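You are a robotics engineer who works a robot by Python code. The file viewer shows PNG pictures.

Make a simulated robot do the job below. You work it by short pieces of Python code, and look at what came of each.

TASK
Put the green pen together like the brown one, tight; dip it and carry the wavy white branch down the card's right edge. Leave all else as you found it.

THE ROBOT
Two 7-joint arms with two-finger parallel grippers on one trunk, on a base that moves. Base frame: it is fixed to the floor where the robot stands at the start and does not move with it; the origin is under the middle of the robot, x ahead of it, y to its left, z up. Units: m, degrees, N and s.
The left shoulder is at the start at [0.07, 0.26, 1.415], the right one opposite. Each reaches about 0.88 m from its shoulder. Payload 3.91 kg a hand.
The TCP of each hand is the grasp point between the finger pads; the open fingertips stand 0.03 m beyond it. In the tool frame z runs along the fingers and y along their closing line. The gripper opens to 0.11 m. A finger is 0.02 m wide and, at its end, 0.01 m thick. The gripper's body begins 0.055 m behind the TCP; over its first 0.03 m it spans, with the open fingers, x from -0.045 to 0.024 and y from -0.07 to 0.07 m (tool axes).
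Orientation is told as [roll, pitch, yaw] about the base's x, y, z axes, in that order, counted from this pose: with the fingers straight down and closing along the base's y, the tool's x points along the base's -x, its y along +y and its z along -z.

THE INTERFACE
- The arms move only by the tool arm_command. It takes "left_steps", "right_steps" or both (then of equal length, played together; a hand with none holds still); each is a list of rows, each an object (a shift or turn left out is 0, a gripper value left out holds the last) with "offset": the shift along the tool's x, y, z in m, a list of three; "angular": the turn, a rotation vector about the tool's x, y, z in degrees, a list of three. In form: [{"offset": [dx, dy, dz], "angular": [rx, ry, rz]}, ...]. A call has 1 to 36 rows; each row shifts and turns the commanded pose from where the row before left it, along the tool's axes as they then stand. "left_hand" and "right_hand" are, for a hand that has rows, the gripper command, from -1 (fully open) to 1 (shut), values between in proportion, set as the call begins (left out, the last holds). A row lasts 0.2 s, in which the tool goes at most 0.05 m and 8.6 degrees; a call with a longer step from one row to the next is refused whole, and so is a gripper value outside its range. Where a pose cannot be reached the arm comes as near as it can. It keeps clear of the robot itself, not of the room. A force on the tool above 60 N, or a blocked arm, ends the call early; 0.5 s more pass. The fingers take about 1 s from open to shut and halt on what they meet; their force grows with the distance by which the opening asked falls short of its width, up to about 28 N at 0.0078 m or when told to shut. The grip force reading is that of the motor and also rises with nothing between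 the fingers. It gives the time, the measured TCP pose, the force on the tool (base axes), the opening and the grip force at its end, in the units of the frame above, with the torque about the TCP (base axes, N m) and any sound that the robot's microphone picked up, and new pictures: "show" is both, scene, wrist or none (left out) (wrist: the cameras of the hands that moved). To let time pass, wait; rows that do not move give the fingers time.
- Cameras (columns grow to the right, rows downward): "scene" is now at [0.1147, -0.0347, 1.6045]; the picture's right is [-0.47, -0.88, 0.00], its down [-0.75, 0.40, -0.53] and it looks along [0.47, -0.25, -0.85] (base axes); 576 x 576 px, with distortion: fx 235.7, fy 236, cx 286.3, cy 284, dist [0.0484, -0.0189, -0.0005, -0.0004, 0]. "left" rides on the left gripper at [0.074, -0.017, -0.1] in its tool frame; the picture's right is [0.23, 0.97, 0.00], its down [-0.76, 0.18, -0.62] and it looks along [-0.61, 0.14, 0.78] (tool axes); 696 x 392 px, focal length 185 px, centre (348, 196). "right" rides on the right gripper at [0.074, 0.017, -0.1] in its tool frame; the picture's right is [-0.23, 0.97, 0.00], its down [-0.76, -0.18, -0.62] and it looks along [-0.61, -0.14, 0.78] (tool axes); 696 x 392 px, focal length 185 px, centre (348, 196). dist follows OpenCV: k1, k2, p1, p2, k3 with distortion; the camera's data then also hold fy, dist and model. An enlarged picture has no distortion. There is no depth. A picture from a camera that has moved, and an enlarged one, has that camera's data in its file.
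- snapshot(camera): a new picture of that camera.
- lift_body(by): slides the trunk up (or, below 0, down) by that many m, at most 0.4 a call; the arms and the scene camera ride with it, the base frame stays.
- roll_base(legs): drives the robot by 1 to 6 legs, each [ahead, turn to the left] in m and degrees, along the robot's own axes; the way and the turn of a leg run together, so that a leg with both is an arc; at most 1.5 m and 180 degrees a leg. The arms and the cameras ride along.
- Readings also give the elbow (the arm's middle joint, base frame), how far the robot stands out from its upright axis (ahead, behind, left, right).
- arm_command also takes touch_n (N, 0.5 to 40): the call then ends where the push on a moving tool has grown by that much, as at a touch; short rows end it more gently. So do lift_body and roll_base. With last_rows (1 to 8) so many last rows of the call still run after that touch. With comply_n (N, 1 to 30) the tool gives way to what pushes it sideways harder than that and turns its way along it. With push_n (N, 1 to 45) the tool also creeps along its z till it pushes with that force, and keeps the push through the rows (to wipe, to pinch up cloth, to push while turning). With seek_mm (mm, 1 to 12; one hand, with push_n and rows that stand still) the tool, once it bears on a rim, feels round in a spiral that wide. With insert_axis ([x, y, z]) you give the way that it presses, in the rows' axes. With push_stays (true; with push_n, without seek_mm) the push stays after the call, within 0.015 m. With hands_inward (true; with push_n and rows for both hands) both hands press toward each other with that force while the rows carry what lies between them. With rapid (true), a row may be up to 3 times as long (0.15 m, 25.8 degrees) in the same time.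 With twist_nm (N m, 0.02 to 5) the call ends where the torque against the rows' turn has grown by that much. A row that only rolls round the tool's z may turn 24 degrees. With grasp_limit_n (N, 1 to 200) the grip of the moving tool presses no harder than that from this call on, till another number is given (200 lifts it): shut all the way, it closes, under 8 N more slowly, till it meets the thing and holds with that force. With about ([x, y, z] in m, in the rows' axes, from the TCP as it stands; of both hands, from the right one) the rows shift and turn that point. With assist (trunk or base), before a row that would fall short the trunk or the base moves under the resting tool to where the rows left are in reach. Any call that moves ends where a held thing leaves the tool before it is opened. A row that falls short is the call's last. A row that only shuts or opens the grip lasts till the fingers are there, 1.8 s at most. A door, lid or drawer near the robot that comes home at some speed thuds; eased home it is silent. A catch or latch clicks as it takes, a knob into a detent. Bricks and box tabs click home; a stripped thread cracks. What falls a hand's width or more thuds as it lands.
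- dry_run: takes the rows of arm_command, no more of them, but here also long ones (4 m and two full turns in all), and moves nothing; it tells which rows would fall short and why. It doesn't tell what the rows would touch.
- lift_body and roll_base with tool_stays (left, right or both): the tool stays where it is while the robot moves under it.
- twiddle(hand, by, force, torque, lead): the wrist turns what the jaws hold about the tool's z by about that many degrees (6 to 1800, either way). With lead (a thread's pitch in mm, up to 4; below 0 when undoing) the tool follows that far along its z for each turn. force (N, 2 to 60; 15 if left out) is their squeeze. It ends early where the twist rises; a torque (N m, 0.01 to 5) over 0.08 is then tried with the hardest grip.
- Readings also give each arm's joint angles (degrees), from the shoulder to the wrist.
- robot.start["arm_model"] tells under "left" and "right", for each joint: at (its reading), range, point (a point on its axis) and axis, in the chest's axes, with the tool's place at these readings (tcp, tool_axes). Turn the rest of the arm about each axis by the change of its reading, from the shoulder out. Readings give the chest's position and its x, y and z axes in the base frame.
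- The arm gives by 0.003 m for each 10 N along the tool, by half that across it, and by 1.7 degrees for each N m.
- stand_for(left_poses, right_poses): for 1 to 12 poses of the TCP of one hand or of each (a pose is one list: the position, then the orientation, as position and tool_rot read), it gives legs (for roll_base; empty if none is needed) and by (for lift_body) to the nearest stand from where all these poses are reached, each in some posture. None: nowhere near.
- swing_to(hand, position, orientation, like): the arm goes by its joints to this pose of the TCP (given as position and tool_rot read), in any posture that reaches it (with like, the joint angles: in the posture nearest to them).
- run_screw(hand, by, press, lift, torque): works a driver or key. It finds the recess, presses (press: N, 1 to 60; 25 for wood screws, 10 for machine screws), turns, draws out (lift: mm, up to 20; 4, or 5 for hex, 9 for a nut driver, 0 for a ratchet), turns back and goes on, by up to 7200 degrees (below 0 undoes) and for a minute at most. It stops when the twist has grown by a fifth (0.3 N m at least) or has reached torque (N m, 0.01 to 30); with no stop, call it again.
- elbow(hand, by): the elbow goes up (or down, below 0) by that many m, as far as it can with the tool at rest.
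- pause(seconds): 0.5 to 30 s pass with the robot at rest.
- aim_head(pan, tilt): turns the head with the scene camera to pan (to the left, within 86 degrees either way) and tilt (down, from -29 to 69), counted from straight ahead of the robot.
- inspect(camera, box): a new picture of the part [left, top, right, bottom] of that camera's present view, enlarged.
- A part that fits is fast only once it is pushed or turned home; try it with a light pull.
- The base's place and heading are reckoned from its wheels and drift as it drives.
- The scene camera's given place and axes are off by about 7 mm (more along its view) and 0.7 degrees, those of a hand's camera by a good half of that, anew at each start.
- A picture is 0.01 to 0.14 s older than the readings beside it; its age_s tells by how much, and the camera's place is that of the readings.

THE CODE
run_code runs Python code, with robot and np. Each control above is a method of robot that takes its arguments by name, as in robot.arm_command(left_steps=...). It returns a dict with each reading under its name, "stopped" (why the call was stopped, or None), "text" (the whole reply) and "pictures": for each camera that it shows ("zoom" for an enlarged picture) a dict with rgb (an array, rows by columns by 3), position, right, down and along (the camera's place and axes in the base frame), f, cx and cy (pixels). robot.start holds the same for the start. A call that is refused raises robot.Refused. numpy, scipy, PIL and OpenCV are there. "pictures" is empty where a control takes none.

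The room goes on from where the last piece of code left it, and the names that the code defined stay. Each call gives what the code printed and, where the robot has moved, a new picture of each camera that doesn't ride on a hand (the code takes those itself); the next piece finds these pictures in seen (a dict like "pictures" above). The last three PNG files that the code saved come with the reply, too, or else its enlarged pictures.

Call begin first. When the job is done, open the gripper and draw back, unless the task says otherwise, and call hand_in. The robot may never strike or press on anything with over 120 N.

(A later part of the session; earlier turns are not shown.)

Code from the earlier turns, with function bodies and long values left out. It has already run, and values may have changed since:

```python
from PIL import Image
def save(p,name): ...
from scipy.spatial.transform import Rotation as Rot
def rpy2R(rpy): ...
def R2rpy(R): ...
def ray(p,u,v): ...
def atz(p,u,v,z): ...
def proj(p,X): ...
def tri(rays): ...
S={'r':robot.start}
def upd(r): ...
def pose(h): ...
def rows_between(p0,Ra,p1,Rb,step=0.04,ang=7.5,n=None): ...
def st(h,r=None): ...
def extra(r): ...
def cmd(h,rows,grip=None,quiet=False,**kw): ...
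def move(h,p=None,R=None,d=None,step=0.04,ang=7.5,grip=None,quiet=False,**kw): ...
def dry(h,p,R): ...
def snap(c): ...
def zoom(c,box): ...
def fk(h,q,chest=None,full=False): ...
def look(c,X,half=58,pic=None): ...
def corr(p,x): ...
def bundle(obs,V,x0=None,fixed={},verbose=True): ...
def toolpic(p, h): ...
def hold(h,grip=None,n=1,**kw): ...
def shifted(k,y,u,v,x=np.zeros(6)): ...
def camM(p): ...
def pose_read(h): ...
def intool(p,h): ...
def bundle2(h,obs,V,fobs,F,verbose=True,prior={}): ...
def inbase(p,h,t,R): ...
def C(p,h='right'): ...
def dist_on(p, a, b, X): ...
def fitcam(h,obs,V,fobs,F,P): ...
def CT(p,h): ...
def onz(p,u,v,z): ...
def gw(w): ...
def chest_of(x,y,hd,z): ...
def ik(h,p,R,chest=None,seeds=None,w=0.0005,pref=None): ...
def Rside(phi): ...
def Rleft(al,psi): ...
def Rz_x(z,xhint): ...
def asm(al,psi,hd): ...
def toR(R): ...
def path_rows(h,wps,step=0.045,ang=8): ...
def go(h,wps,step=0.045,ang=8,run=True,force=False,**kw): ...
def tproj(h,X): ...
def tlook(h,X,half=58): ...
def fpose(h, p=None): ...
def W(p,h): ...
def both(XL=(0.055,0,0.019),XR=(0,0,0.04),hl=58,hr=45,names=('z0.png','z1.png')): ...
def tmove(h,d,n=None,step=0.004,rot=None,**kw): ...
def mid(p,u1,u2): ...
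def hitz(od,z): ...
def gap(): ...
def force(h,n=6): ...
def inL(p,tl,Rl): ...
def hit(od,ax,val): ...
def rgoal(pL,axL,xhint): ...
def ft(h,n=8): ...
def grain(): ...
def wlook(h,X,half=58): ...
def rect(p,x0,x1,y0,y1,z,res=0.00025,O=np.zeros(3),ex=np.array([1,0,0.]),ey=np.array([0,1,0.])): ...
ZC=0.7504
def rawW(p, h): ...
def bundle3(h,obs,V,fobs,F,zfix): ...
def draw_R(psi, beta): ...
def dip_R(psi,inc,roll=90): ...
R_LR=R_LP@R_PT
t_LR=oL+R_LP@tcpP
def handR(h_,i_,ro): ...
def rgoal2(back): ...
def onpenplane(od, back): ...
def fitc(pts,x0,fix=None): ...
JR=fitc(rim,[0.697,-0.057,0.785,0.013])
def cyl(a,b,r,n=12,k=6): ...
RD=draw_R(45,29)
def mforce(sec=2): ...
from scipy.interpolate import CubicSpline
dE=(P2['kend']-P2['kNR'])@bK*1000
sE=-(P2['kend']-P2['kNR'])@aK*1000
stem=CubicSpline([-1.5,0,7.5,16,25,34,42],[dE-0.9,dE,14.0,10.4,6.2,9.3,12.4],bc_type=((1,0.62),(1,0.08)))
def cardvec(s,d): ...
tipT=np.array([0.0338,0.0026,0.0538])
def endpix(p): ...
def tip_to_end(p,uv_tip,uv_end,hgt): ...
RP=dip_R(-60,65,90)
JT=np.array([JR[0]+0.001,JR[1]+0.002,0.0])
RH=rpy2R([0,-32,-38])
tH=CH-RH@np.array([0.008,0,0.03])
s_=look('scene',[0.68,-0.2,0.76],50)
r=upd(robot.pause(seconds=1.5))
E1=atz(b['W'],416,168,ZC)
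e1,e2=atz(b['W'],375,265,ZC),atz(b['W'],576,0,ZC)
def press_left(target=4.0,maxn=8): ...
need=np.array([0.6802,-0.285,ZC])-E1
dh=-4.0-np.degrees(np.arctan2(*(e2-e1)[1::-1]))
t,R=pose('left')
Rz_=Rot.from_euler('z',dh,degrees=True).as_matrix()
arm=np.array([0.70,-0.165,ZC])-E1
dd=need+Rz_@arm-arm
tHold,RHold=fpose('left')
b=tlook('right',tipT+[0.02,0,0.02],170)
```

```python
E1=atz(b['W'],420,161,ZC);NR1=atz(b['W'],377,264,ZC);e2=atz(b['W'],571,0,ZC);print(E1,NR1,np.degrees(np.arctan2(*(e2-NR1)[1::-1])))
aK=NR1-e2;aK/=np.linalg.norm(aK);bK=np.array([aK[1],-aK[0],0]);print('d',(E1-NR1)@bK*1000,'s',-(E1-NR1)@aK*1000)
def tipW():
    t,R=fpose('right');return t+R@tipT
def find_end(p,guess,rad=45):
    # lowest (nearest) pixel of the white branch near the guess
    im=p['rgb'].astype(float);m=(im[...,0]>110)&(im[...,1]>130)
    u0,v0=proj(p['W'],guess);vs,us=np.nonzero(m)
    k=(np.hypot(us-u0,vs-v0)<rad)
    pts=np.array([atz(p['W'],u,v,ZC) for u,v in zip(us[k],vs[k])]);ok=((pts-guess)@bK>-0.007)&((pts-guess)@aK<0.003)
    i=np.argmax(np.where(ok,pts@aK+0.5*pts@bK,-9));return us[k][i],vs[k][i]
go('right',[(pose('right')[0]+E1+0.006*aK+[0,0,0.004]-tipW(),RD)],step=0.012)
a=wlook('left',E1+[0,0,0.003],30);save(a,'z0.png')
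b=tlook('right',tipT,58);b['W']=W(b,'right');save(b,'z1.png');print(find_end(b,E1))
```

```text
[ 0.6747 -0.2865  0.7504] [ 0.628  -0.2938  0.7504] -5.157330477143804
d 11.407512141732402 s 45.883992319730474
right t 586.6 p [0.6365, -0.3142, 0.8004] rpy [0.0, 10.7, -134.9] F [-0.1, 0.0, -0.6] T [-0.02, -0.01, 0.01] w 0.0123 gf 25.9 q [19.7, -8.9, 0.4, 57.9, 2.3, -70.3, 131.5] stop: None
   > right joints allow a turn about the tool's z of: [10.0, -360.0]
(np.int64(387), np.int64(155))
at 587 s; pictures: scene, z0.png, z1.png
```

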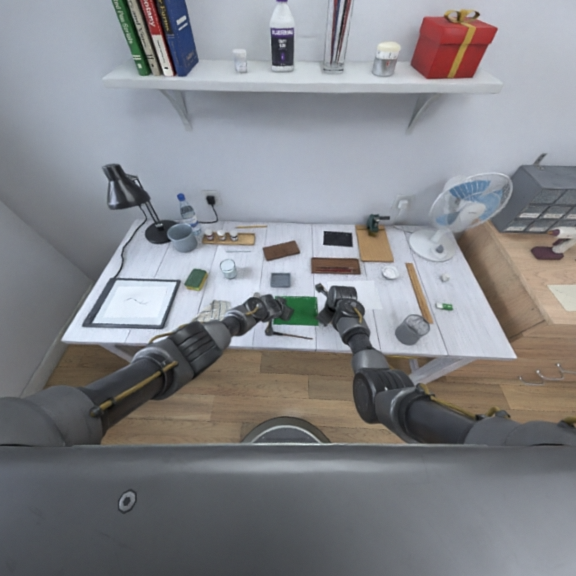

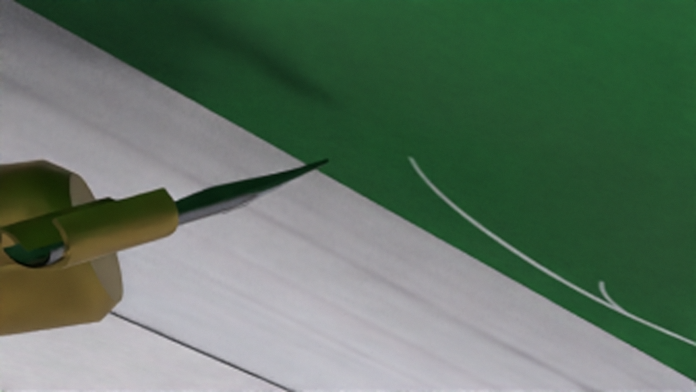

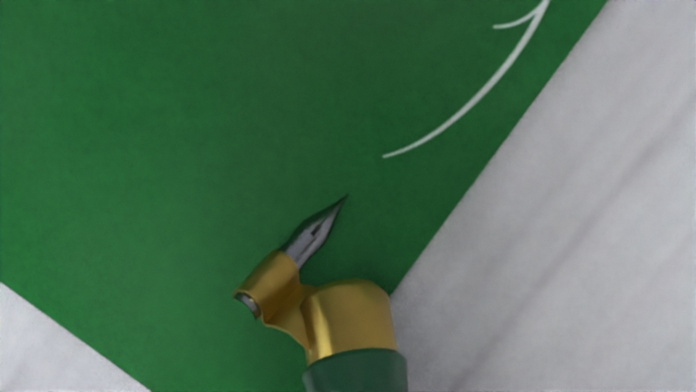

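```python
def locate(a,b,lt,le,rt,re):
    eL=atz(a['W'],*le,ZC);eR=atz(b['W'],*re,ZC)
    o,d=ray(a['W'],*lt);X,e=tri([(o+eR-eL,d),ray(b['W'],*rt)])
    v=X-eR;print('tip s %.2f d %.2f h %.2f res %.2f'%(v@aK*1000,dE+v@bK*1000,v[2]*1000,e[0]*1000),'E',eR);return v
v=locate(a,b,(327,160),(410,158),(348,195),(383,157))
def touch_down(f0,target=1.5,stepz=0.0003,maxn=12,n=4):
    tot=0
    for i in range(maxn):
        r=cmd('right',[{'offset':(pose('right')[1].T@np.array([0,0,-stepz])).tolist()}]+[{'offset':[0,0,0]}]*n,quiet=True);tot+=stepz
        f=np.array(r['right_mean force'])-f0
        if f[2]>target-0.6: break
    print('down',round(tot*1000,2),'force',f);return tot,f
def curve_rows(pts,dz=None):
    R=pose('right')[1];rows=[]
    for i in range(1,len(pts)):
        rows.append({'offset':(R.T@(pts[i]-pts[i-1])).tolist()})
    return rows
def stem_pts(n,s0=-1.0,s1=41.0):
    s=np.linspace(s0,s1,400);L=np.r_[0,np.cumsum(np.hypot(np.diff(s),np.diff(stem(s))))]
    sk=np.interp(np.linspace(0,L[-1],n+1),L,s);return np.array([cardvec(x,stem(x)) for x in sk])
SP=stem_pts(32)
move('right',d=SP[0]+[0,0,0.0008]-v,step=0.0015,quiet=True)
f0=mforce(2);print(f0)
touch_down(f0)
a=wlook('left',E1+[0,0,0.003],30);save(a,'z0.png')
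r=cmd('right',curve_rows(SP)+[{'offset':[0,0,0]}]*4);print(np.array(r['right_mean force'])-f0,r['left_mean force'])
b=tlook('right',tipT,100);b['W']=W(b,'right');save(b,'z1.png')
move('right',d=[0,0,0.004],step=0.002,quiet=True)
```

```text
tip s 6.17 d 12.55 h 4.04 res 0.04 E [ 0.6758 -0.2871  0.7504]
[ 0.05 -0.08 -0.3 ]
down 2.1 force [-1.52 -0.64  2.45]
right t 604.9 p [0.6019, -0.3116, 0.7965] rpy [0.2, 10.9, -134.9] F [0.8, -0.6, 2.1] T [0.04, -0.11, -0.06] w 0.0123 gf 25.4 q [13.3, -8.7, -0.8, 66.4, 1.8, -72.1, 132.3] stop: None
   > left_mean force: [-0.91, 1.0, 6.17]
   > right_mean force: [0.63, -0.67, 1.96]
   > right joints allow a turn about the tool's z of: [0.0, -360.0]
[ 0.58 -0.59  2.26] [-0.91, 1.0, 6.17]
at 606 s; pictures: scene, z0.png, z1.png
```

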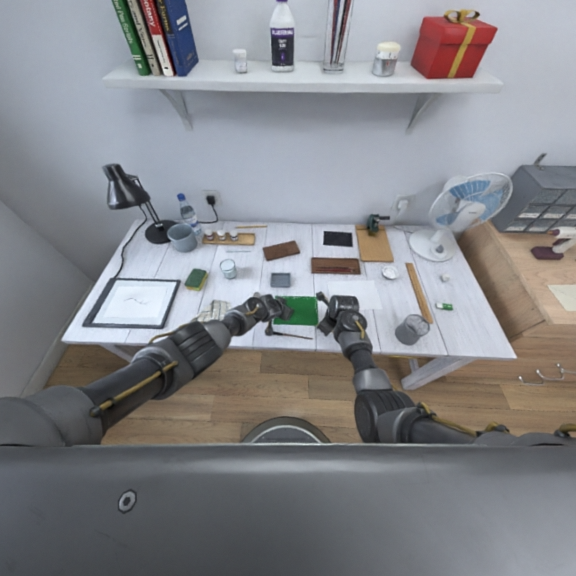

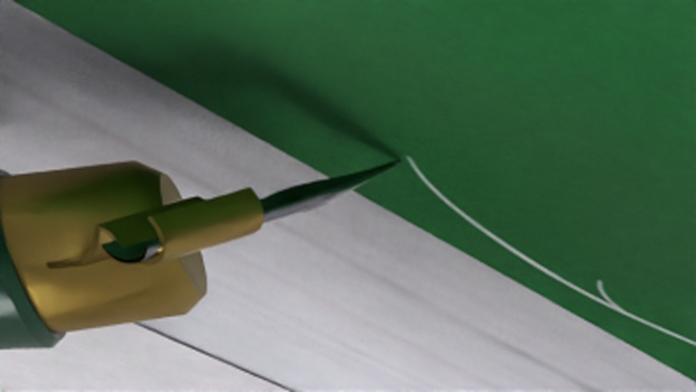

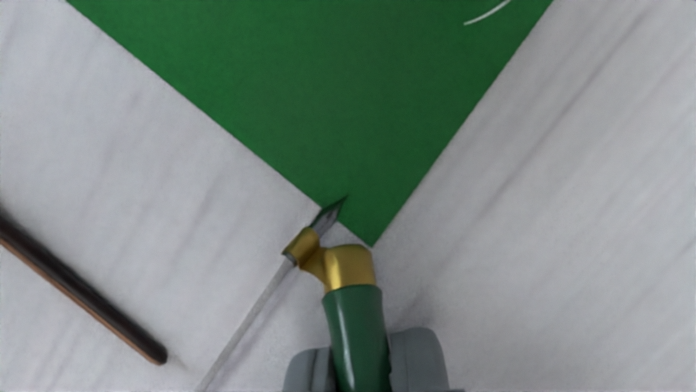

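```python
dv=tip_to_end(b,(347,195),(464,24),0.0);print('tip from end: s',-dv@aK*1000,'d',dE-dv@bK*1000,'E',atz(b['W'],464,24,ZC))
move('right',d=[0,0,0.035],step=0.012,quiet=True)
move('left',d=[0,0,0.01],step=0.002,quiet=True)
OBS=([0.625,0.055,0.895],[0,-40,-55])
go('left',[(pose('left')[0]+[-0.01,0.0,0.08],None),OBS],step=0.035,grip=None)
hold('left',-1,1,quiet=True)
go('right',[([0.65,-0.27,0.85],rpy2R([0,-20,-50])),([0.65,-0.17,0.88],rpy2R([0,-25,20])),(JT+[0,0,0.83]-RP@tipT,RP)])
go('right',[(pose('right')[0]+JT+[0,0,0.803]-tipW(),RP)],step=0.007)
a=wlook('left',[JR[0],JR[1],0.797],40);save(a,'z0.png')
b=tlook('right',tipT,58);b['W']=W(b,'right');save(b,'z1.png');print(tipW())
```

```text
tip from end: s 40.78777537574412 d 11.47345084086706 E [ 0.6753 -0.2862  0.7504]
left t 611.8 p [0.6251, 0.0553, 0.8957] rpy [0.3, -39.9, -55.0] F [-0.4, 0.2, 0.2] T [0.01, 0.02, -0.02] w 0.0499 gf 0.0 q [18.5, 34.9, -36.3, 87.9, -44.4, -23.1, 36.1] stop: None
   > left joints allow a turn about the tool's z of: [250.0, -180.0]
right t 619.0 p [0.6806, -0.0577, 0.892] rpy [-22.3, -31.8, 84.5] F [-0.2, -0.7, -0.5] T [0.01, 0.0, 0.02] w 0.0123 gf 26.0 q [51.4, -1.9, -90.1, 54.1, -23.5, -23.4, 37.5] stop: None
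   > right joints allow a turn about the tool's z of: [130.0, -260.0]
right t 621.3 p [0.6797, -0.0564, 0.8647] rpy [-22.1, -31.3, 84.8] F [0.9, -0.3, -0.8] T [0.01, 0.0, 0.02] w 0.0123 gf 25.7 q [49.4, -4.9, -91.2, 46.1, -20.9, -19.5, 34.6] stop: None
   > right joints allow a turn about the tool's z of: [120.0, -260.0]
[ 0.697  -0.0598  0.8042]
at 621 s; pictures: scene, z0.png, z1.png
```

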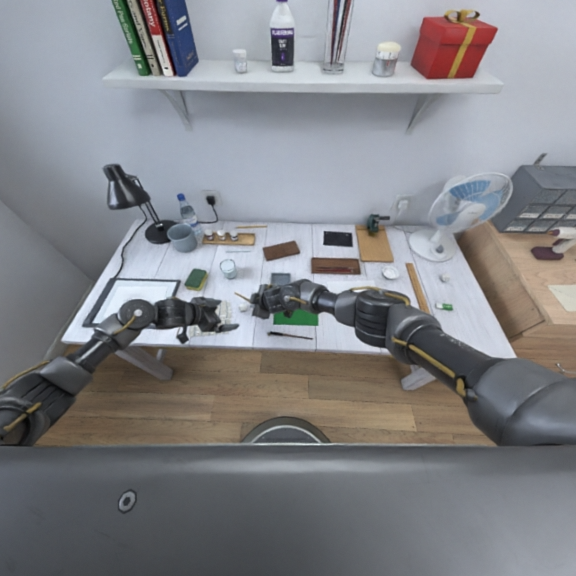

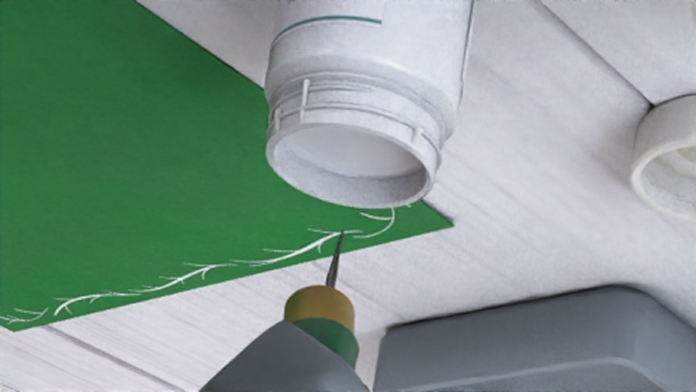

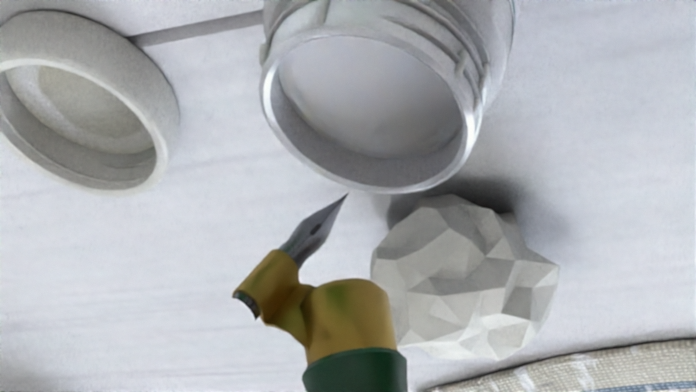

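```python
tp=tipW()
def anchored(p,uv):
    o,d=ray(p,*uv);off=(tp-o)-d*((tp-o)@d);q=dict(p);q['position']=p['position']+off;print('anchor',off*1000);return q
JV=[anchored(b['W'],(348,194)),anchored(a['W'],(343,231))]
rimN={0:[(272,90),(295,48),(340,36),(400,48),(450,85),(467,135),(440,180),(390,186),(320,165),(283,125)],1:[(272,158),(300,135),(345,130),(395,143),(428,172),(410,200),(360,205),(305,193)]}
inkN={0:[(300,118),(345,148),(400,158),(445,145)],1:[(300,158),(335,172),(375,177),(410,173)]}
JR2=fitc(rimN,JR);JI2=fitc(inkN,[0.786],JR2);print(tp)
```

```text
anchor [0.0643 0.1454 0.2033]
anchor [1.0419 0.4161 0.6514]
[ 0.6963 -0.0604  0.7926  0.0135] [-0.13  0.23  0.08  0.08  0.21  0.16  0.56 -0.53 -0.45 -0.61 -0.03 -1.14
 -0.24  0.46  0.73  0.23 -0.27  0.67]
[0.7871] [ 0.79  0.49  0.11 -0.09  0.11 -0.29 -0.57  0.01]
[ 0.697  -0.0598  0.8042]
at 621 s; pictures: none, as the robot has not moved
```

```python
move('right',d=[0.0012,0.0012,-0.008],step=0.003,quiet=True)
move('right',d=[0,0,-0.0175],step=0.0015,touch_n=2)
a=wlook('left',[JR[0],JR[1],0.79],40);save(a,'z0.png')
b=tlook('right',tipT,58);b['W']=W(b,'right');save(b,'z1.png');print(tipW())
```

```text
right t 624.9 p [0.6818, -0.0554, 0.8396] rpy [-22.1, -31.3, 84.8] F [0.1, 1.1, 0.0] T [0.02, -0.01, -0.01] w 0.0123 gf 25.4 q [47.5, -9.1, -92.1, 35.2, -18.3, -13.4, 31.6] stop: None
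   > right joints allow a turn about the tool's z of: [110.0, -250.0]
[ 0.6985 -0.0594  0.7783]
at 625 s; pictures: scene, z0.png, z1.png
```

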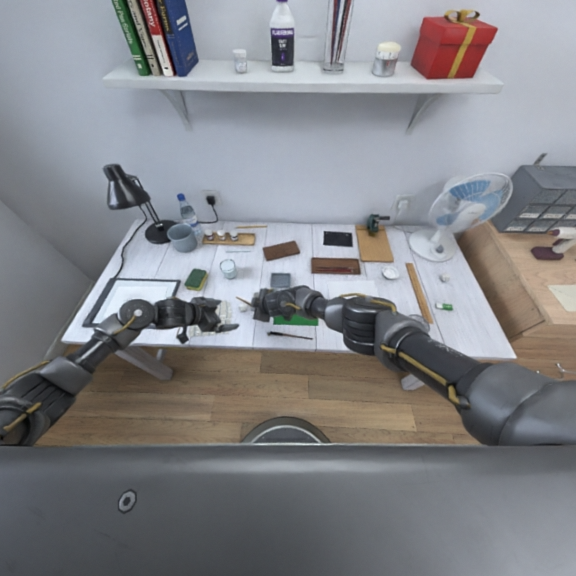

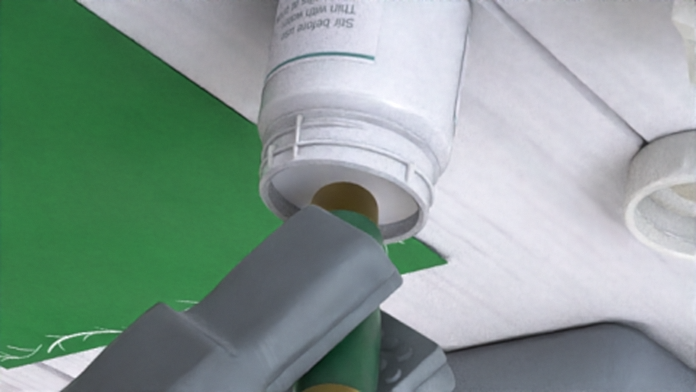

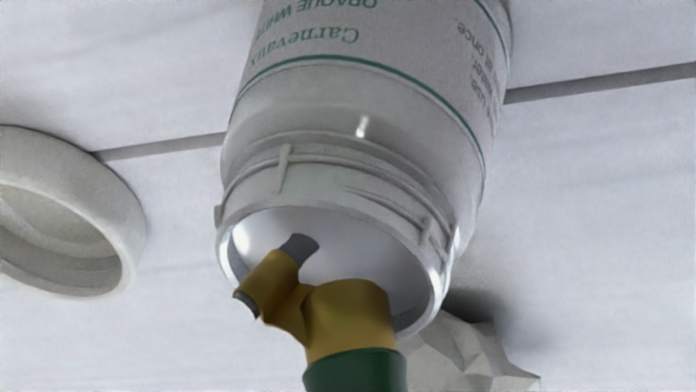

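```python
hold('right',None,3,quiet=True)
move('right',d=[0,0,0.028],step=0.003,quiet=True)
hold('right',None,4)
b=tlook('right',tipT,30);save(b,'z1.png')
a=wlook('left',tipW(),25);save(a,'z0.png')
```

```text
right t 628.8 p [0.6807, -0.053, 0.8662] rpy [-22.1, -31.3, 84.8] F [0.0, 0.1, -0.2] T [-0.01, 0.03, -0.02] w 0.0123 gf 25.9 q [50.1, -5.3, -92.7, 45.8, -20.8, -18.9, 36.1] stop: None
   > left_mean force: [-0.18, 0.37, -0.1]
   > right_mean force: [-0.28, 0.09, 0.05]
   > right joints allow a turn about the tool's z of: [120.0, -260.0]
at 629 s; pictures: scene, z1.png, z0.png
```

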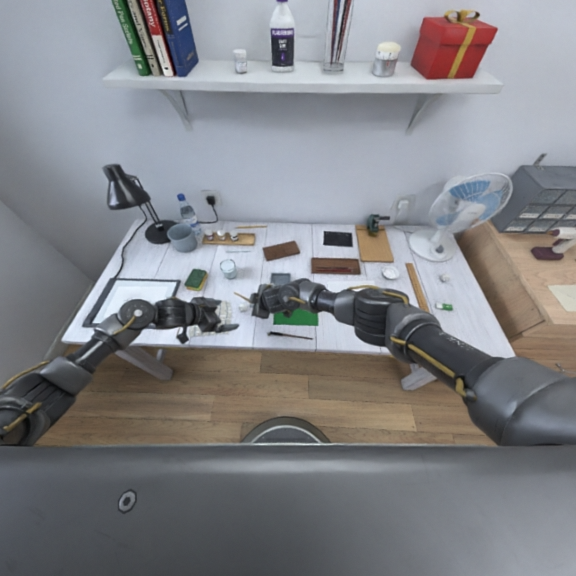

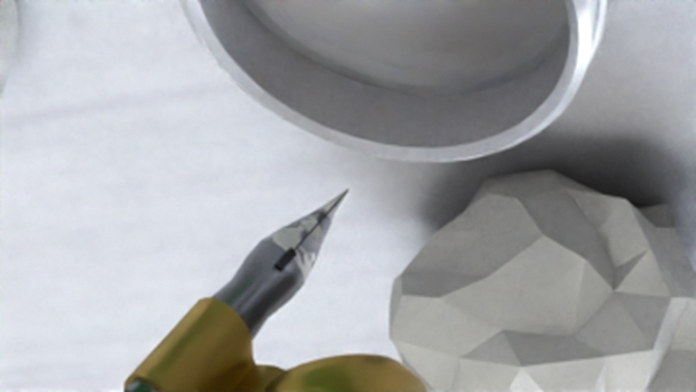

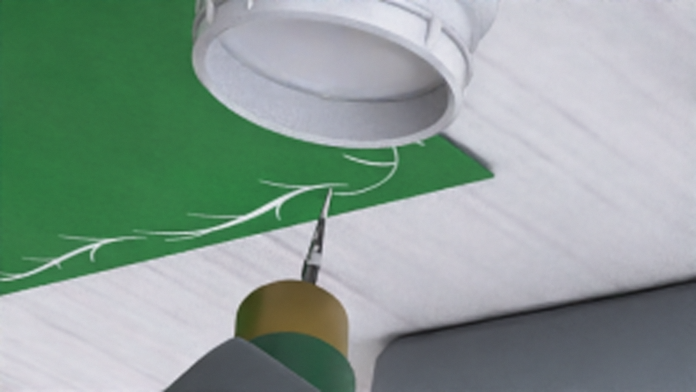

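```python
go('right',[(pose('right')[0]+[0,0,0.02],None),([0.65,-0.20,0.88],rpy2R([0,-25,20])),([0.65,-0.29,0.85],rpy2R([0,-20,-50]))])
print(S['r']['right_elbow'])
if S['r']['right_elbow'][2]>1.105:
    r=upd(robot.elbow(hand='right',by=1.092-S['r']['right_elbow'][2]));st('right');print(r['right_elbow'])
E1=np.array([0.6755,-0.2867,ZC])
ok=go('right',[(E1+0.006*aK+[0,0,0.03]-RD@tipT,RD)])
if ok:
    go('left',[(tHold+[-0.02,0.02,0.09],RHold),(tHold+[0,0,0.02],RHold)],grip=gw(0.05))
    go('left',[(pose('left')[0]+tHold+[0,0,0.001]-fpose('left')[0],RHold)],step=0.004)
    press_left(6)
    go('right',[(pose('right')[0]+E1+0.004*aK+[0,0,0.005]-tipW(),RD)],step=0.008)
    a=wlook('left',E1+[0,0,0.003],30);save(a,'z0.png')
    b=tlook('right',tipT,58);b['W']=W(b,'right');save(b,'z1.png')
```

```text
right t 632.9 p [0.6503, -0.292, 0.8512] rpy [0.2, -20.4, -50.1] F [0.0, -0.7, -0.1] T [-0.02, 0.02, 0.03] w 0.0123 gf 25.6 q [30.3, 4.6, -45.4, 62.3, -21.6, -79.7, 108.3] stop: None
   > right joints allow a turn about the tool's z of: [140.0, -360.0]
[0.3656, -0.4163, 1.1087]
right t 634.1 p [0.6505, -0.2917, 0.8509] rpy [0.2, -20.3, -50.0] F [0.5, -0.6, -0.9] T [-0.02, 0.0, 0.0] w 0.0123 gf 25.7 q [27.2, 2.9, -44.1, 63.9, -1.7, -81.0, 88.6] stop: None
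[0.3494, -0.4051, 1.098]
right t 637.4 p [0.6363, -0.315, 0.8259] rpy [-0.1, 10.9, -134.8] F [0.2, -0.1, -0.8] T [-0.05, -0.02, -0.01] w 0.0123 gf 25.6 q [18.3, -9.1, 0.0, 64.8, 3.0, -75.7, 130.8] stop: None
   > right joints allow a turn about the tool's z of: [0.0, -360.0]
left t 639.4 p [0.6958, -0.1575, 0.8006] rpy [-0.3, -32.3, -33.5] F [0.1, 0.8, 0.2] T [0.0, 0.01, 0.0] w 0.0499 gf 0.0 q [33.1, -2.8, -51.3, 39.7, -13.6, -31.4, 33.8] stop: None
   > left joints allow a turn about the tool's z of: [300.0, -60.0]
left t 640.8 p [0.6948, -0.1586, 0.7816] rpy [-0.3, -32.4, -33.7] F [1.2, 0.8, 0.2] T [0.01, 0.0, 0.02] w 0.0499 gf 0.0 q [34.6, -6.0, -51.6, 29.7, -11.9, -25.0, 32.0] stop: None
   > left joints allow a turn about the tool's z of: [300.0, -60.0]
left press [-1.93, 1.39, 6.53] 2
right t 644.8 p [0.6399, -0.3154, 0.8024] rpy [0.1, 10.9, -135.3] F [0.0, 0.7, -0.7] T [-0.01, 0.01, 0.01] w 0.0123 gf 25.6 q [20.3, -9.1, 1.0, 57.3, 3.1, -70.1, 130.6] stop: None
   > right joints allow a turn about the tool's z of: [0.0, -360.0]
at 645 s; pictures: scene, z0.png, z1.png
```

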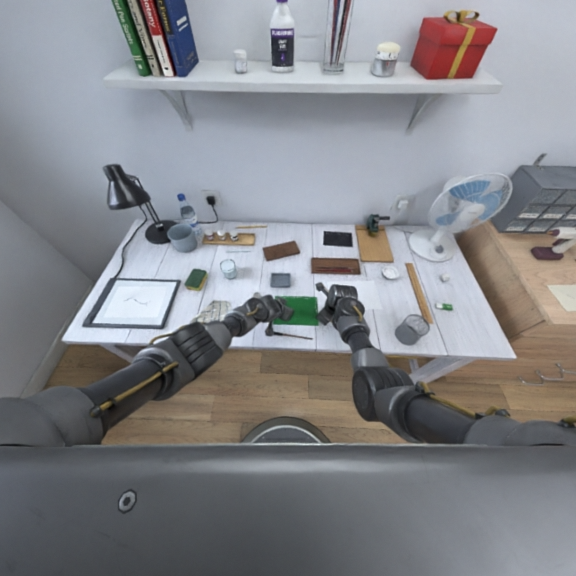

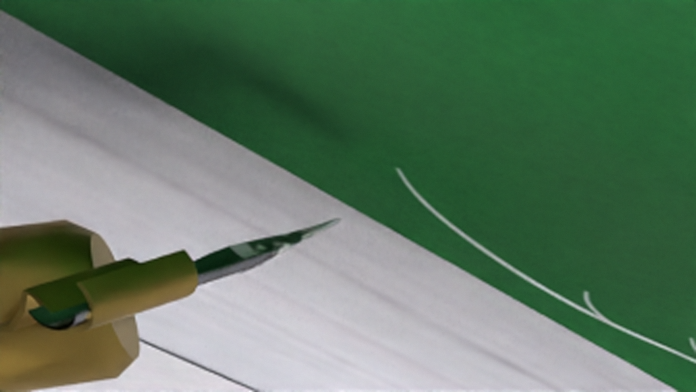

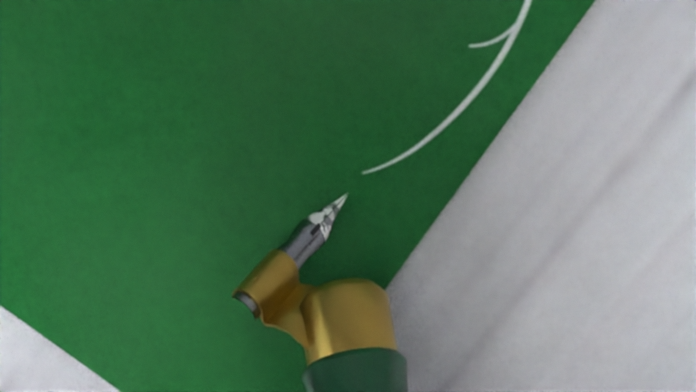

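```python
v=locate(a,b,(341,219),(398,169),(347,193),(362,174))
e1,e2=atz(b['W'],388,288,ZC),atz(b['W'],594,0,ZC);print('edge heading',np.degrees(np.arctan2(*(e2-e1)[1::-1])),np.degrees(np.arctan2(-aK[1],-aK[0])))
SP=stem_pts(33,s0=-1.2,s1=41.0)
move('right',d=SP[0]+[0,0,0.0013]-v,step=0.0015,quiet=True)
f0=mforce(1.5);print(f0)
a=wlook('left',E1+[0,0,0.002],24);save(a,'z0.png')
b=tlook('right',tipT,40);b['W']=W(b,'right');save(b,'z1.png')
```

```text
tip s 2.55 d 11.74 h 6.10 res 0.08 E [ 0.676  -0.287   0.7504]
edge heading -4.789938977727978 -5.1573304771438035
[ 0.01  0.11 -0.16]
at 648 s; pictures: scene, z0.png, z1.png
```

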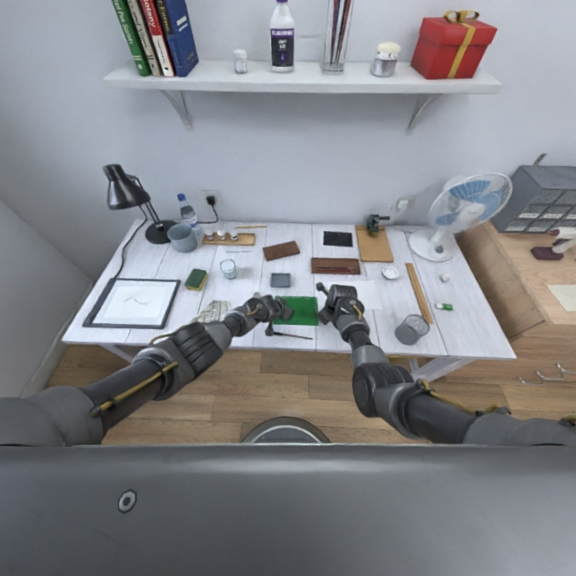

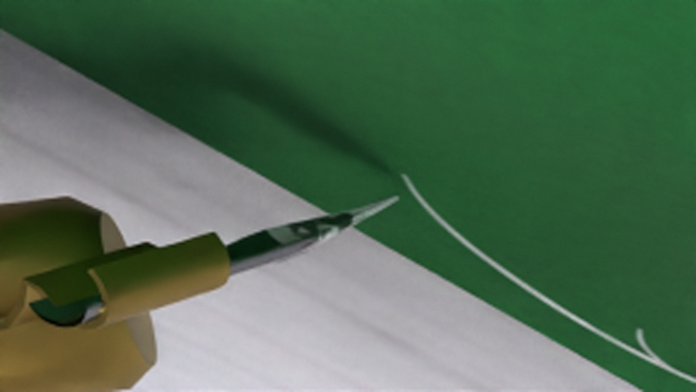

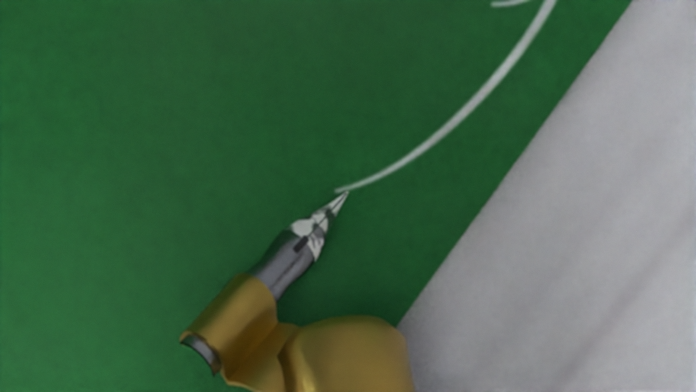

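```python
v=locate(a,b,(400,197),(403,175),(348,191),(336,191))
corr_=SP[0]-v;corr_[2]=min(0,0.0006-v[2]);print(corr_*1000)
move('right',d=corr_,step=0.0008,quiet=True)
tot,f=touch_down(f0,target=1.5,stepz=0.0003,n=3)
if f[2]>0.9:
    last=SP[-1]-SP[-2];last/=np.linalg.norm(last)
    pts=np.vstack([SP,SP[-1]+0.0004*last+[0,0,0.0012],SP[-1]+0.0006*last+[0,0,0.003],SP[-1]+0.0006*last+[0,0,0.006]])
    r=cmd('right',curve_rows(pts))
    curv=pts[-1].copy()
b=tlook('right',tipT+[0.012,0.012,0.004],90);b['W']=W(b,'right');save(b,'z1.png')
a=wlook('left',E1+0.02*aK,58);save(a,'z0.png')
```

```text
tip s -0.84 d 10.77 h 1.04 res 0.05 E [ 0.6763 -0.2867  0.7504]
[ 0.3744  0.1273 -0.4409]
down 1.5 force [ 0.38 -0.4   0.98]
right t 660.5 p [0.601, -0.311, 0.801] rpy [0.0, 10.9, -135.3] F [0.1, -0.4, -0.1] T [0.0, 0.0, 0.01] w 0.0123 gf 25.7 q [13.2, -9.6, -0.5, 67.2, 4.9, -72.9, 129.2] stop: None
   > right joints allow a turn about the tool's z of: [0.0, -360.0]
at 661 s; pictures: scene, z1.png, z0.png
```

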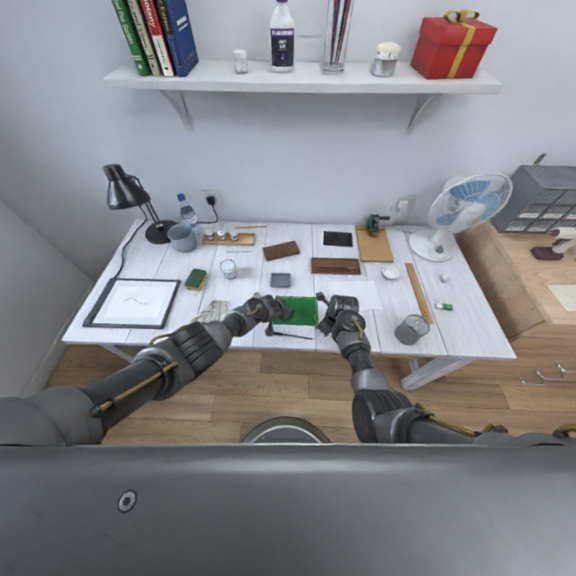

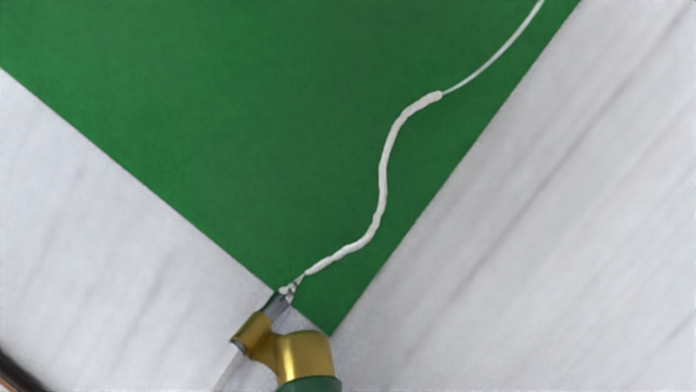

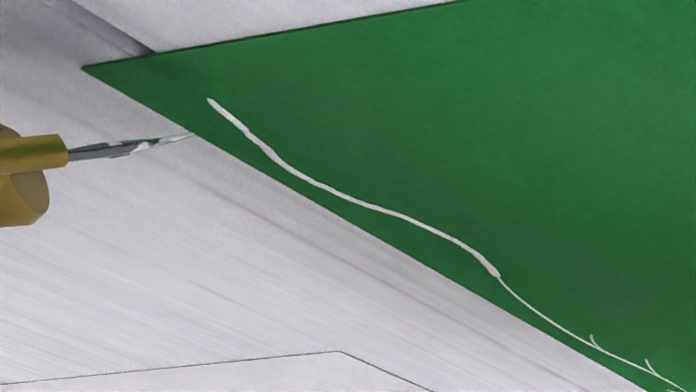

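```python
NRc=atz(b['W'],331,337,ZC);e2=atz(b['W'],580,0,ZC);aK=NRc-e2;aK/=np.linalg.norm(aK);bK=np.array([aK[1],-aK[0],0])
O=NRc-sE/1000*aK   # s=0,d=0
img=rect(b['W'],-0.052,0.02,-0.005,0.035,ZC,res=0.0001,O=O,ex=-aK,ey=bK)
Image.fromarray(img).save('z0.png')
m=(img[...,0]>120)&(img[...,1]>130)
meas=[]
for s in np.arange(-6,43,2.0):
    row=int(round((0.02+s/1000)/0.0001));cols=np.nonzero(m[row,:330])[0]
    if len(cols): d=35-cols*0.1;meas.append((s,d.mean()));print(s,round(d.mean(),1),round(len(cols)*0.1,1))
```

```text
-6.0 8.1 0.6
-4.0 9.0 0.5
-2.0 10.1 0.4
0.0 11.5 1.9
2.0 12.5 1.7
4.0 13.5 1.5
6.0 13.9 1.3
8.0 14.0 1.4
10.0 13.5 1.5
12.0 13.0 1.5
14.0 12.1 1.5
16.0 10.8 2.1
18.0 9.0 2.0
20.0 7.7 1.7
22.0 7.1 1.5
24.0 6.4 1.5
26.0 6.2 1.4
28.0 6.6 1.6
30.0 7.7 1.9
32.0 8.7 1.5
34.0 9.5 1.2
36.0 10.6 1.5
38.0 11.3 1.5
40.0 12.3 0.5
42.0 12.7 0.9
at 661 s; pictures: z0.png
```

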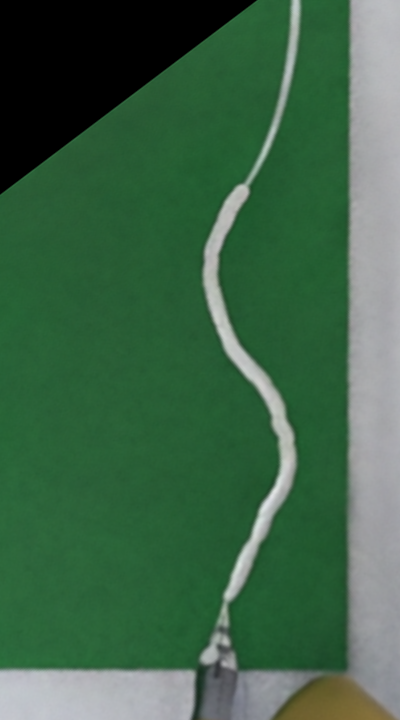

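```python
def twig(s0,pts2,z0=0.3,z1=0.75):
    global curv
    P=[cardvec(s0-6,stem(s0-6))+[0,0,0.003],cardvec(s0-5,stem(s0-5))+[0,0,0.0018],cardvec(s0-4,stem(s0-4))+[0,0,0.001],cardvec(s0-3,stem(s0-3))+[0,0,(z0+0.2)/1000],cardvec(s0-2,stem(s0-2))+[0,0,z0/1000],cardvec(s0-1,stem(s0-1))+[0,0,z0/1000]]
    q=np.array([(s0,float(stem(s0)))]+pts2);cs=CubicSpline(np.linspace(0,1,len(q)),q)
    for t in np.linspace(0,1,8): P.append(cardvec(*cs(t))+[0,0,(z0+(z1-z0)*t*t)/1000])
    dl=P[-1]-P[-2];dl[2]=0
    P+= [P[-1]+0.4*dl+[0,0,0.0012],P[-1]+0.5*dl+[0,0,0.003],P[-1]+0.5*dl+[0,0,0.005]]
    st0=P[0]+[0,0,0.001]
    move('right',d=st0-curv,step=0.004,quiet=True)
    cmd('right',curve_rows(np.array([st0]+P)),quiet=True);curv=P[-1].copy()
twig(29,[(32.2,6.6),(35.5,4.2)])
b=tlook('right',tipT+[0.008,0.008,0.004],75);b['W']=W(b,'right');save(b,'z1.png')
a=wlook('left',E1+0.02*aK,50);save(a,'z0.png')
```

```text
at 666 s; pictures: scene, z1.png, z0.png
```

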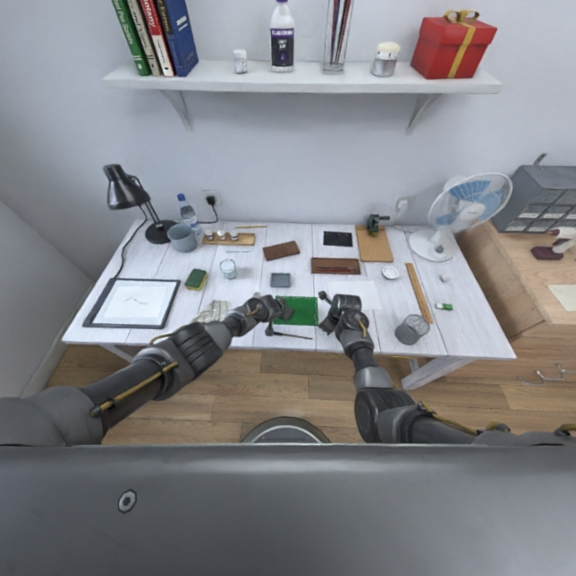

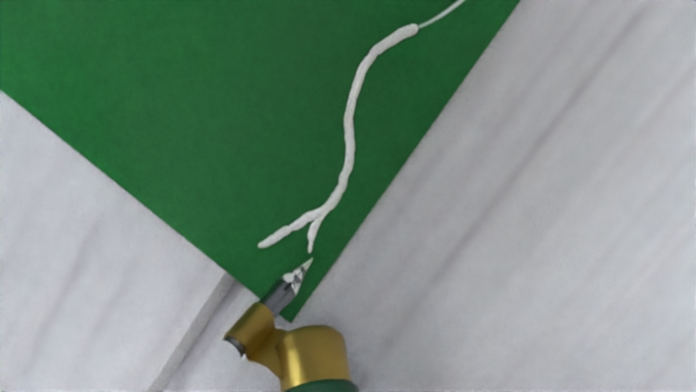

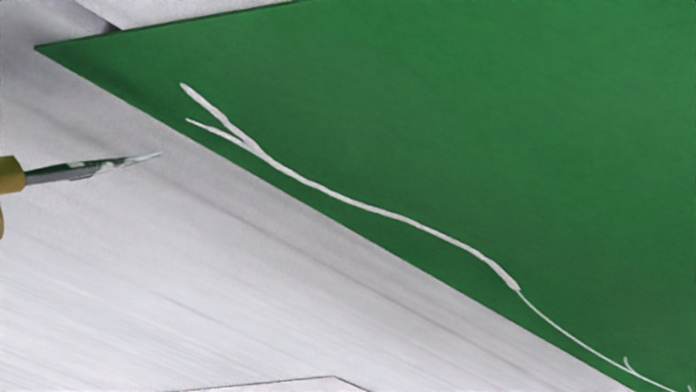

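```python
twig(10,[(13.2,14.5),(16.3,17.2)],z0=0.4,z1=0.8)
move('right',d=[-0.012,-0.004,0.015],step=0.006,quiet=True)
b=tlook('right',tipT+[0.012,0.010,0.012],90);b['W']=W(b,'right');save(b,'z1.png')
a=wlook('left',E1+0.02*aK,50);save(a,'z0.png')
```

```text
at 673 s; pictures: scene, z1.png, z0.png
```

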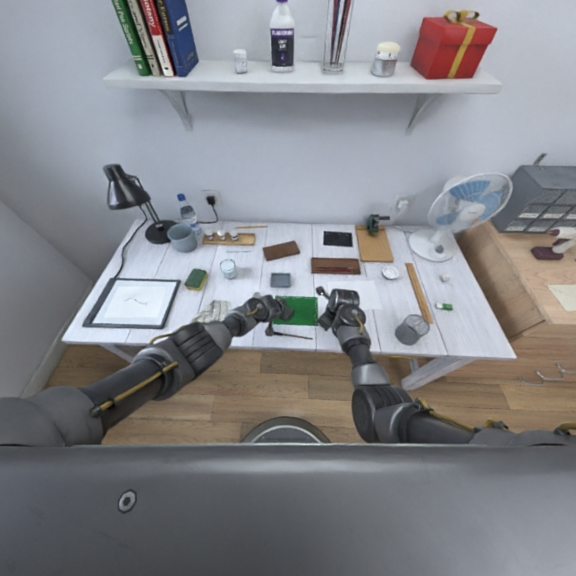

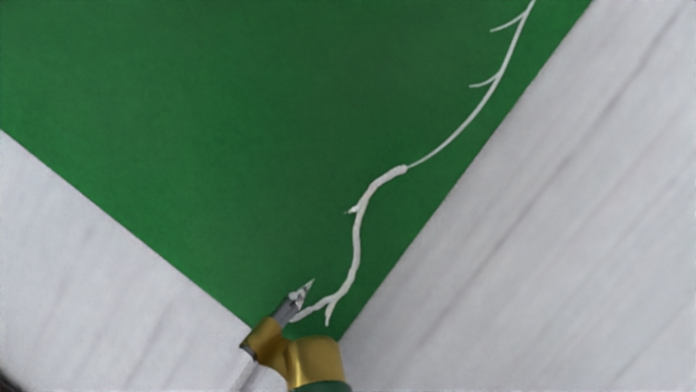

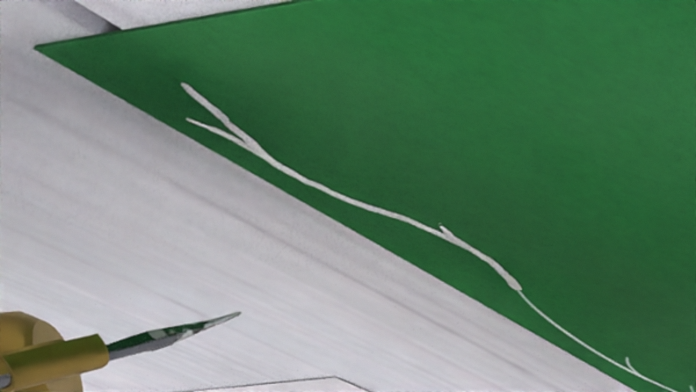

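```python
move('left',d=[0,0,0.012],step=0.002,quiet=True)
move('right',d=[0,0,0.025],step=0.012,quiet=True)
go('left',[(pose('left')[0]+[-0.01,0.0,0.08],None),([0.57,0.03,0.96],[0,-45,-55])],step=0.035)
RL=handR(15,45,0);tL=np.array([0.60,-0.13,0.97]);RR=RL@R_LR;tR=tL+RL@t_LR
go('right',[([0.65,-0.29,0.86],rpy2R([0,-20,-50])),([0.64,-0.22,0.92],rpy2R([0,-30,20])),(tR,RR)])
s_=look('scene',[0.70,-0.21,0.75],40);save(s_,'z0.png')
b=tlook('right',(0.012,0,0.035),80);save(b,'z1.png')
```

```text
left t 677.6 p [0.5712, 0.0314, 0.9621] rpy [0.2, -44.7, -55.4] F [-0.5, 0.0, -1.0] T [0.01, 0.0, 0.05] w 0.0499 gf 0.0 q [11.8, 39.4, -32.9, 108.3, -45.1, -28.3, 45.4] stop: None
   > left joints allow a turn about the tool's z of: [230.0, -140.0]
right t 685.1 p [0.641, -0.1461, 0.9358] rpy [-56.8, -32.3, 143.9] F [0.3, 0.5, -0.1] T [0.0, 0.01, 0.0] w 0.0123 gf 26.1 q [51.4, 20.7, -96.6, 71.2, -7.0, 11.9, -2.2] stop: None
   > right joints allow a turn about the tool's z of: [240.0, -200.0]
at 685 s; pictures: scene, z0.png, z1.png
```

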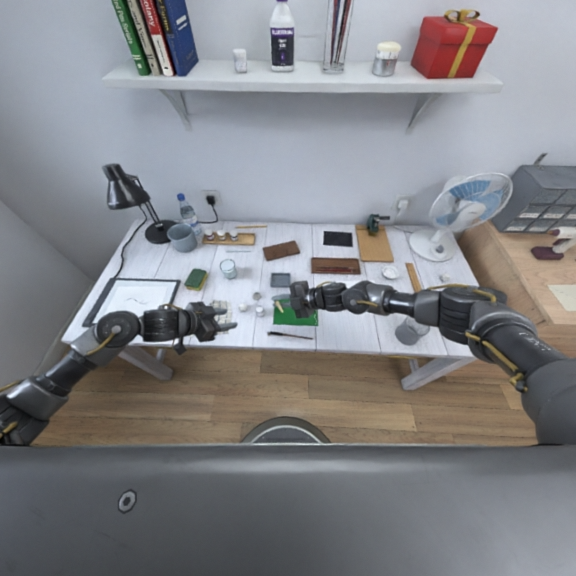

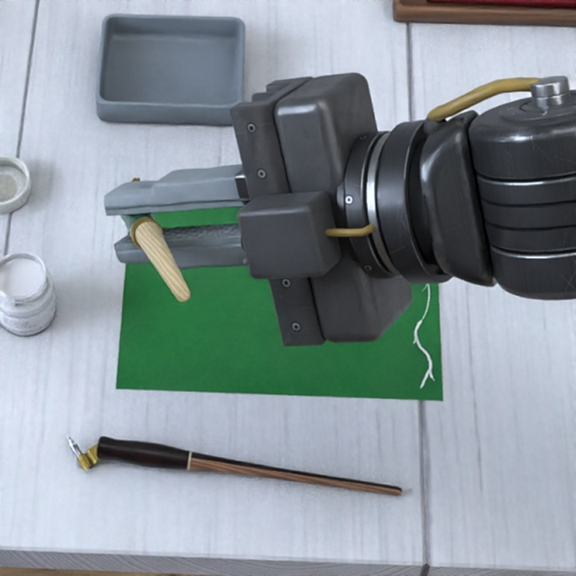

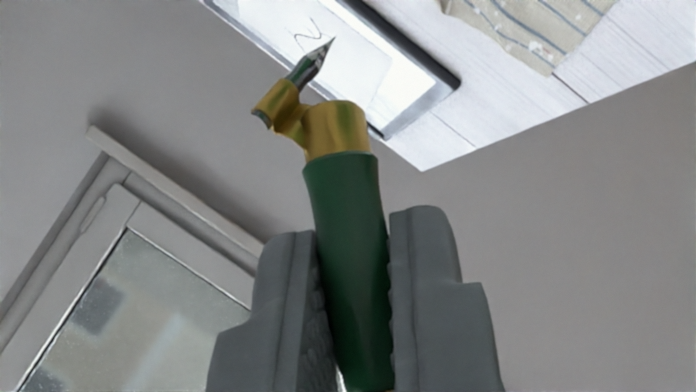

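```python
def lgoal(back):
    tr,Rr=fpose('right');tl,_=fpose('left');RLg=Rr@R_LR.T;t=tr-RLg@t_LR+RLg@np.array([-0.003,0,-0.010-back])
    return pose('left')[0]+t-tl,RLg
go('left',[lgoal(0.09)],grip=gw(0.032),step=0.03)
go('left',[lgoal(0.03)],step=0.01,touch_n=3)
a=tlook('left',(0.03,0,0.05),110);a['W']=W(a,'left');save(a,'z0.png')
s_=look('scene',pose('left')[0]+RL@np.array([0.0,0,0.05]),36);save(s_,'z1.png')
```

```text
left t 687.5 p [0.5738, -0.0349, 0.9722] rpy [89.9, -45.3, -165.1] F [0.1, 0.6, 0.7] T [0.0, 0.0, 0.02] w 0.032 gf 0.0 q [15.4, 33.0, -43.7, 79.7, -29.8, 35.7, -25.3] stop: None
   > left joints allow a turn about the tool's z of: [200.0, -220.0]
left t 690.3 p [0.5884, -0.0948, 0.972] rpy [89.9, -45.2, -165.3] F [0.0, 0.1, 0.4] T [-0.01, -0.02, -0.01] w 0.032 gf 0.1 q [18.5, 26.4, -45.8, 76.9, -28.9, 31.2, -25.9] stop: None
   > left joints allow a turn about the tool's z of: [200.0, -230.0]
at 690 s; pictures: scene, z0.png, z1.png
```

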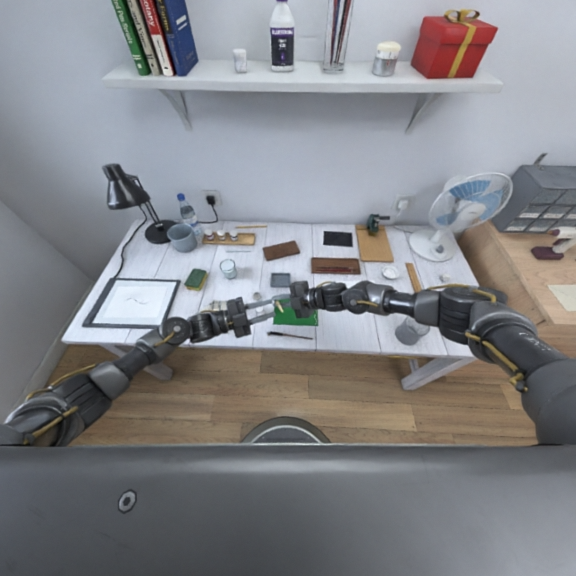

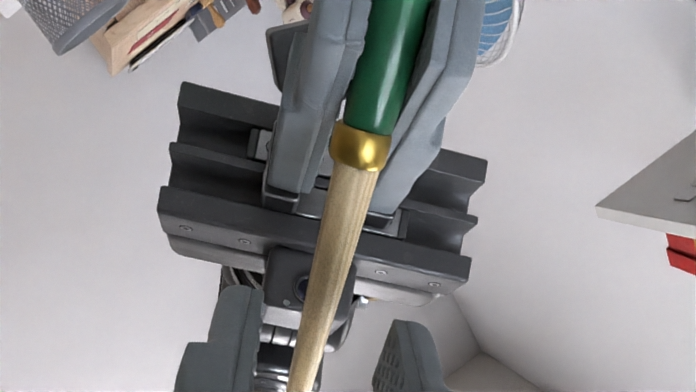

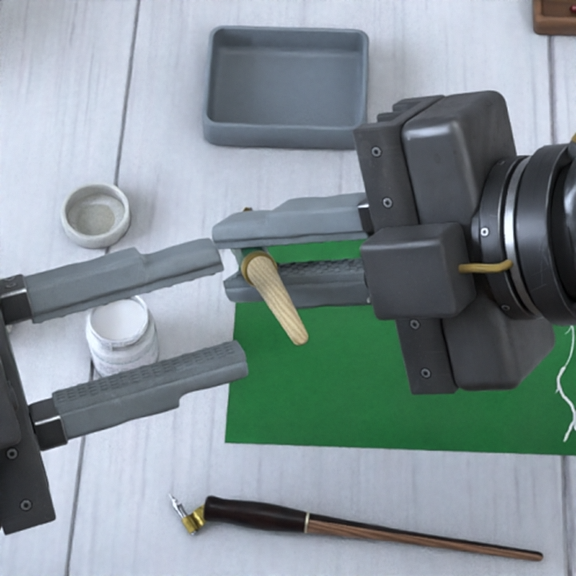

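```python
Xs=[hitz(mid(a['T'],u1,u2),0.051) for u1,u2 in [((333,170),(378,176)),((310,280),(345,286)),((288,385),(313,388))]];print(np.array(Xs)*1000)
dy=float(np.interp(0,[Xs[2][0],Xs[1][0],Xs[0][0]],[Xs[2][1],Xs[1][1],Xs[0][1]]))
tmove('left',[0,dy,0.031],step=0.003,touch_n=3)
hold('left',1,1,grasp_limit_n=6,quiet=True);r=hold('left',1,2,grasp_limit_n=200)
if 0.006<r['left_width']<0.012:
    hold('right',gw(0.04),2,quiet=True)
    tmove('right',[0,0,-0.07],step=0.006,touch_n=3)
b=tlook('right',(0.0,0,0.09),110);b['W']=W(b,'right');save(b,'z1.png')
a=tlook('left',(0.05,0,0.02),120);a['W']=W(a,'left');save(a,'z0.png')
```

```text
[[ 35.5519   0.4494  51.    ]
 [  5.3622   0.7041  51.    ]
 [-30.9905   0.8023  51.    ]]
left t 692.9 p [0.5961, -0.123, 0.9733] rpy [89.9, -45.2, -165.2] F [0.3, -0.1, -0.6] T [0.0, 0.01, 0.0] w 0.032 gf 0.0 q [20.2, 22.9, -46.9, 74.6, -28.4, 29.4, -26.3] stop: None
   > left joints allow a turn about the tool's z of: [200.0, -230.0]
left t 695.3 p [0.5961, -0.1232, 0.9737] rpy [89.6, -44.9, -165.0] F [-1.2, -0.6, -0.5] T [-0.02, 0.09, 0.02] w 0.0089 gf 14.4 q [20.3, 23.0, -47.0, 74.9, -28.4, 29.0, -26.4] stop: None
   > left_mean force: [-0.62, -0.29, -0.3]
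   > right_mean force: [0.5, 0.14, 1.83]
   > left joints allow a turn about the tool's z of: [200.0, -230.0]
right t 700.1 p [0.622, -0.2059, 0.9683] rpy [-57.2, -32.0, 143.8] F [0.4, -0.6, 0.1] T [-0.02, 0.05, -0.02] w 0.0396 gf 0.0 q [52.8, 31.5, -95.6, 84.0, -8.3, 9.9, -2.3] stop: None
   > right joints allow a turn about the tool's z of: [220.0, -190.0]
at 700 s; pictures: scene, z1.png, z0.png
```

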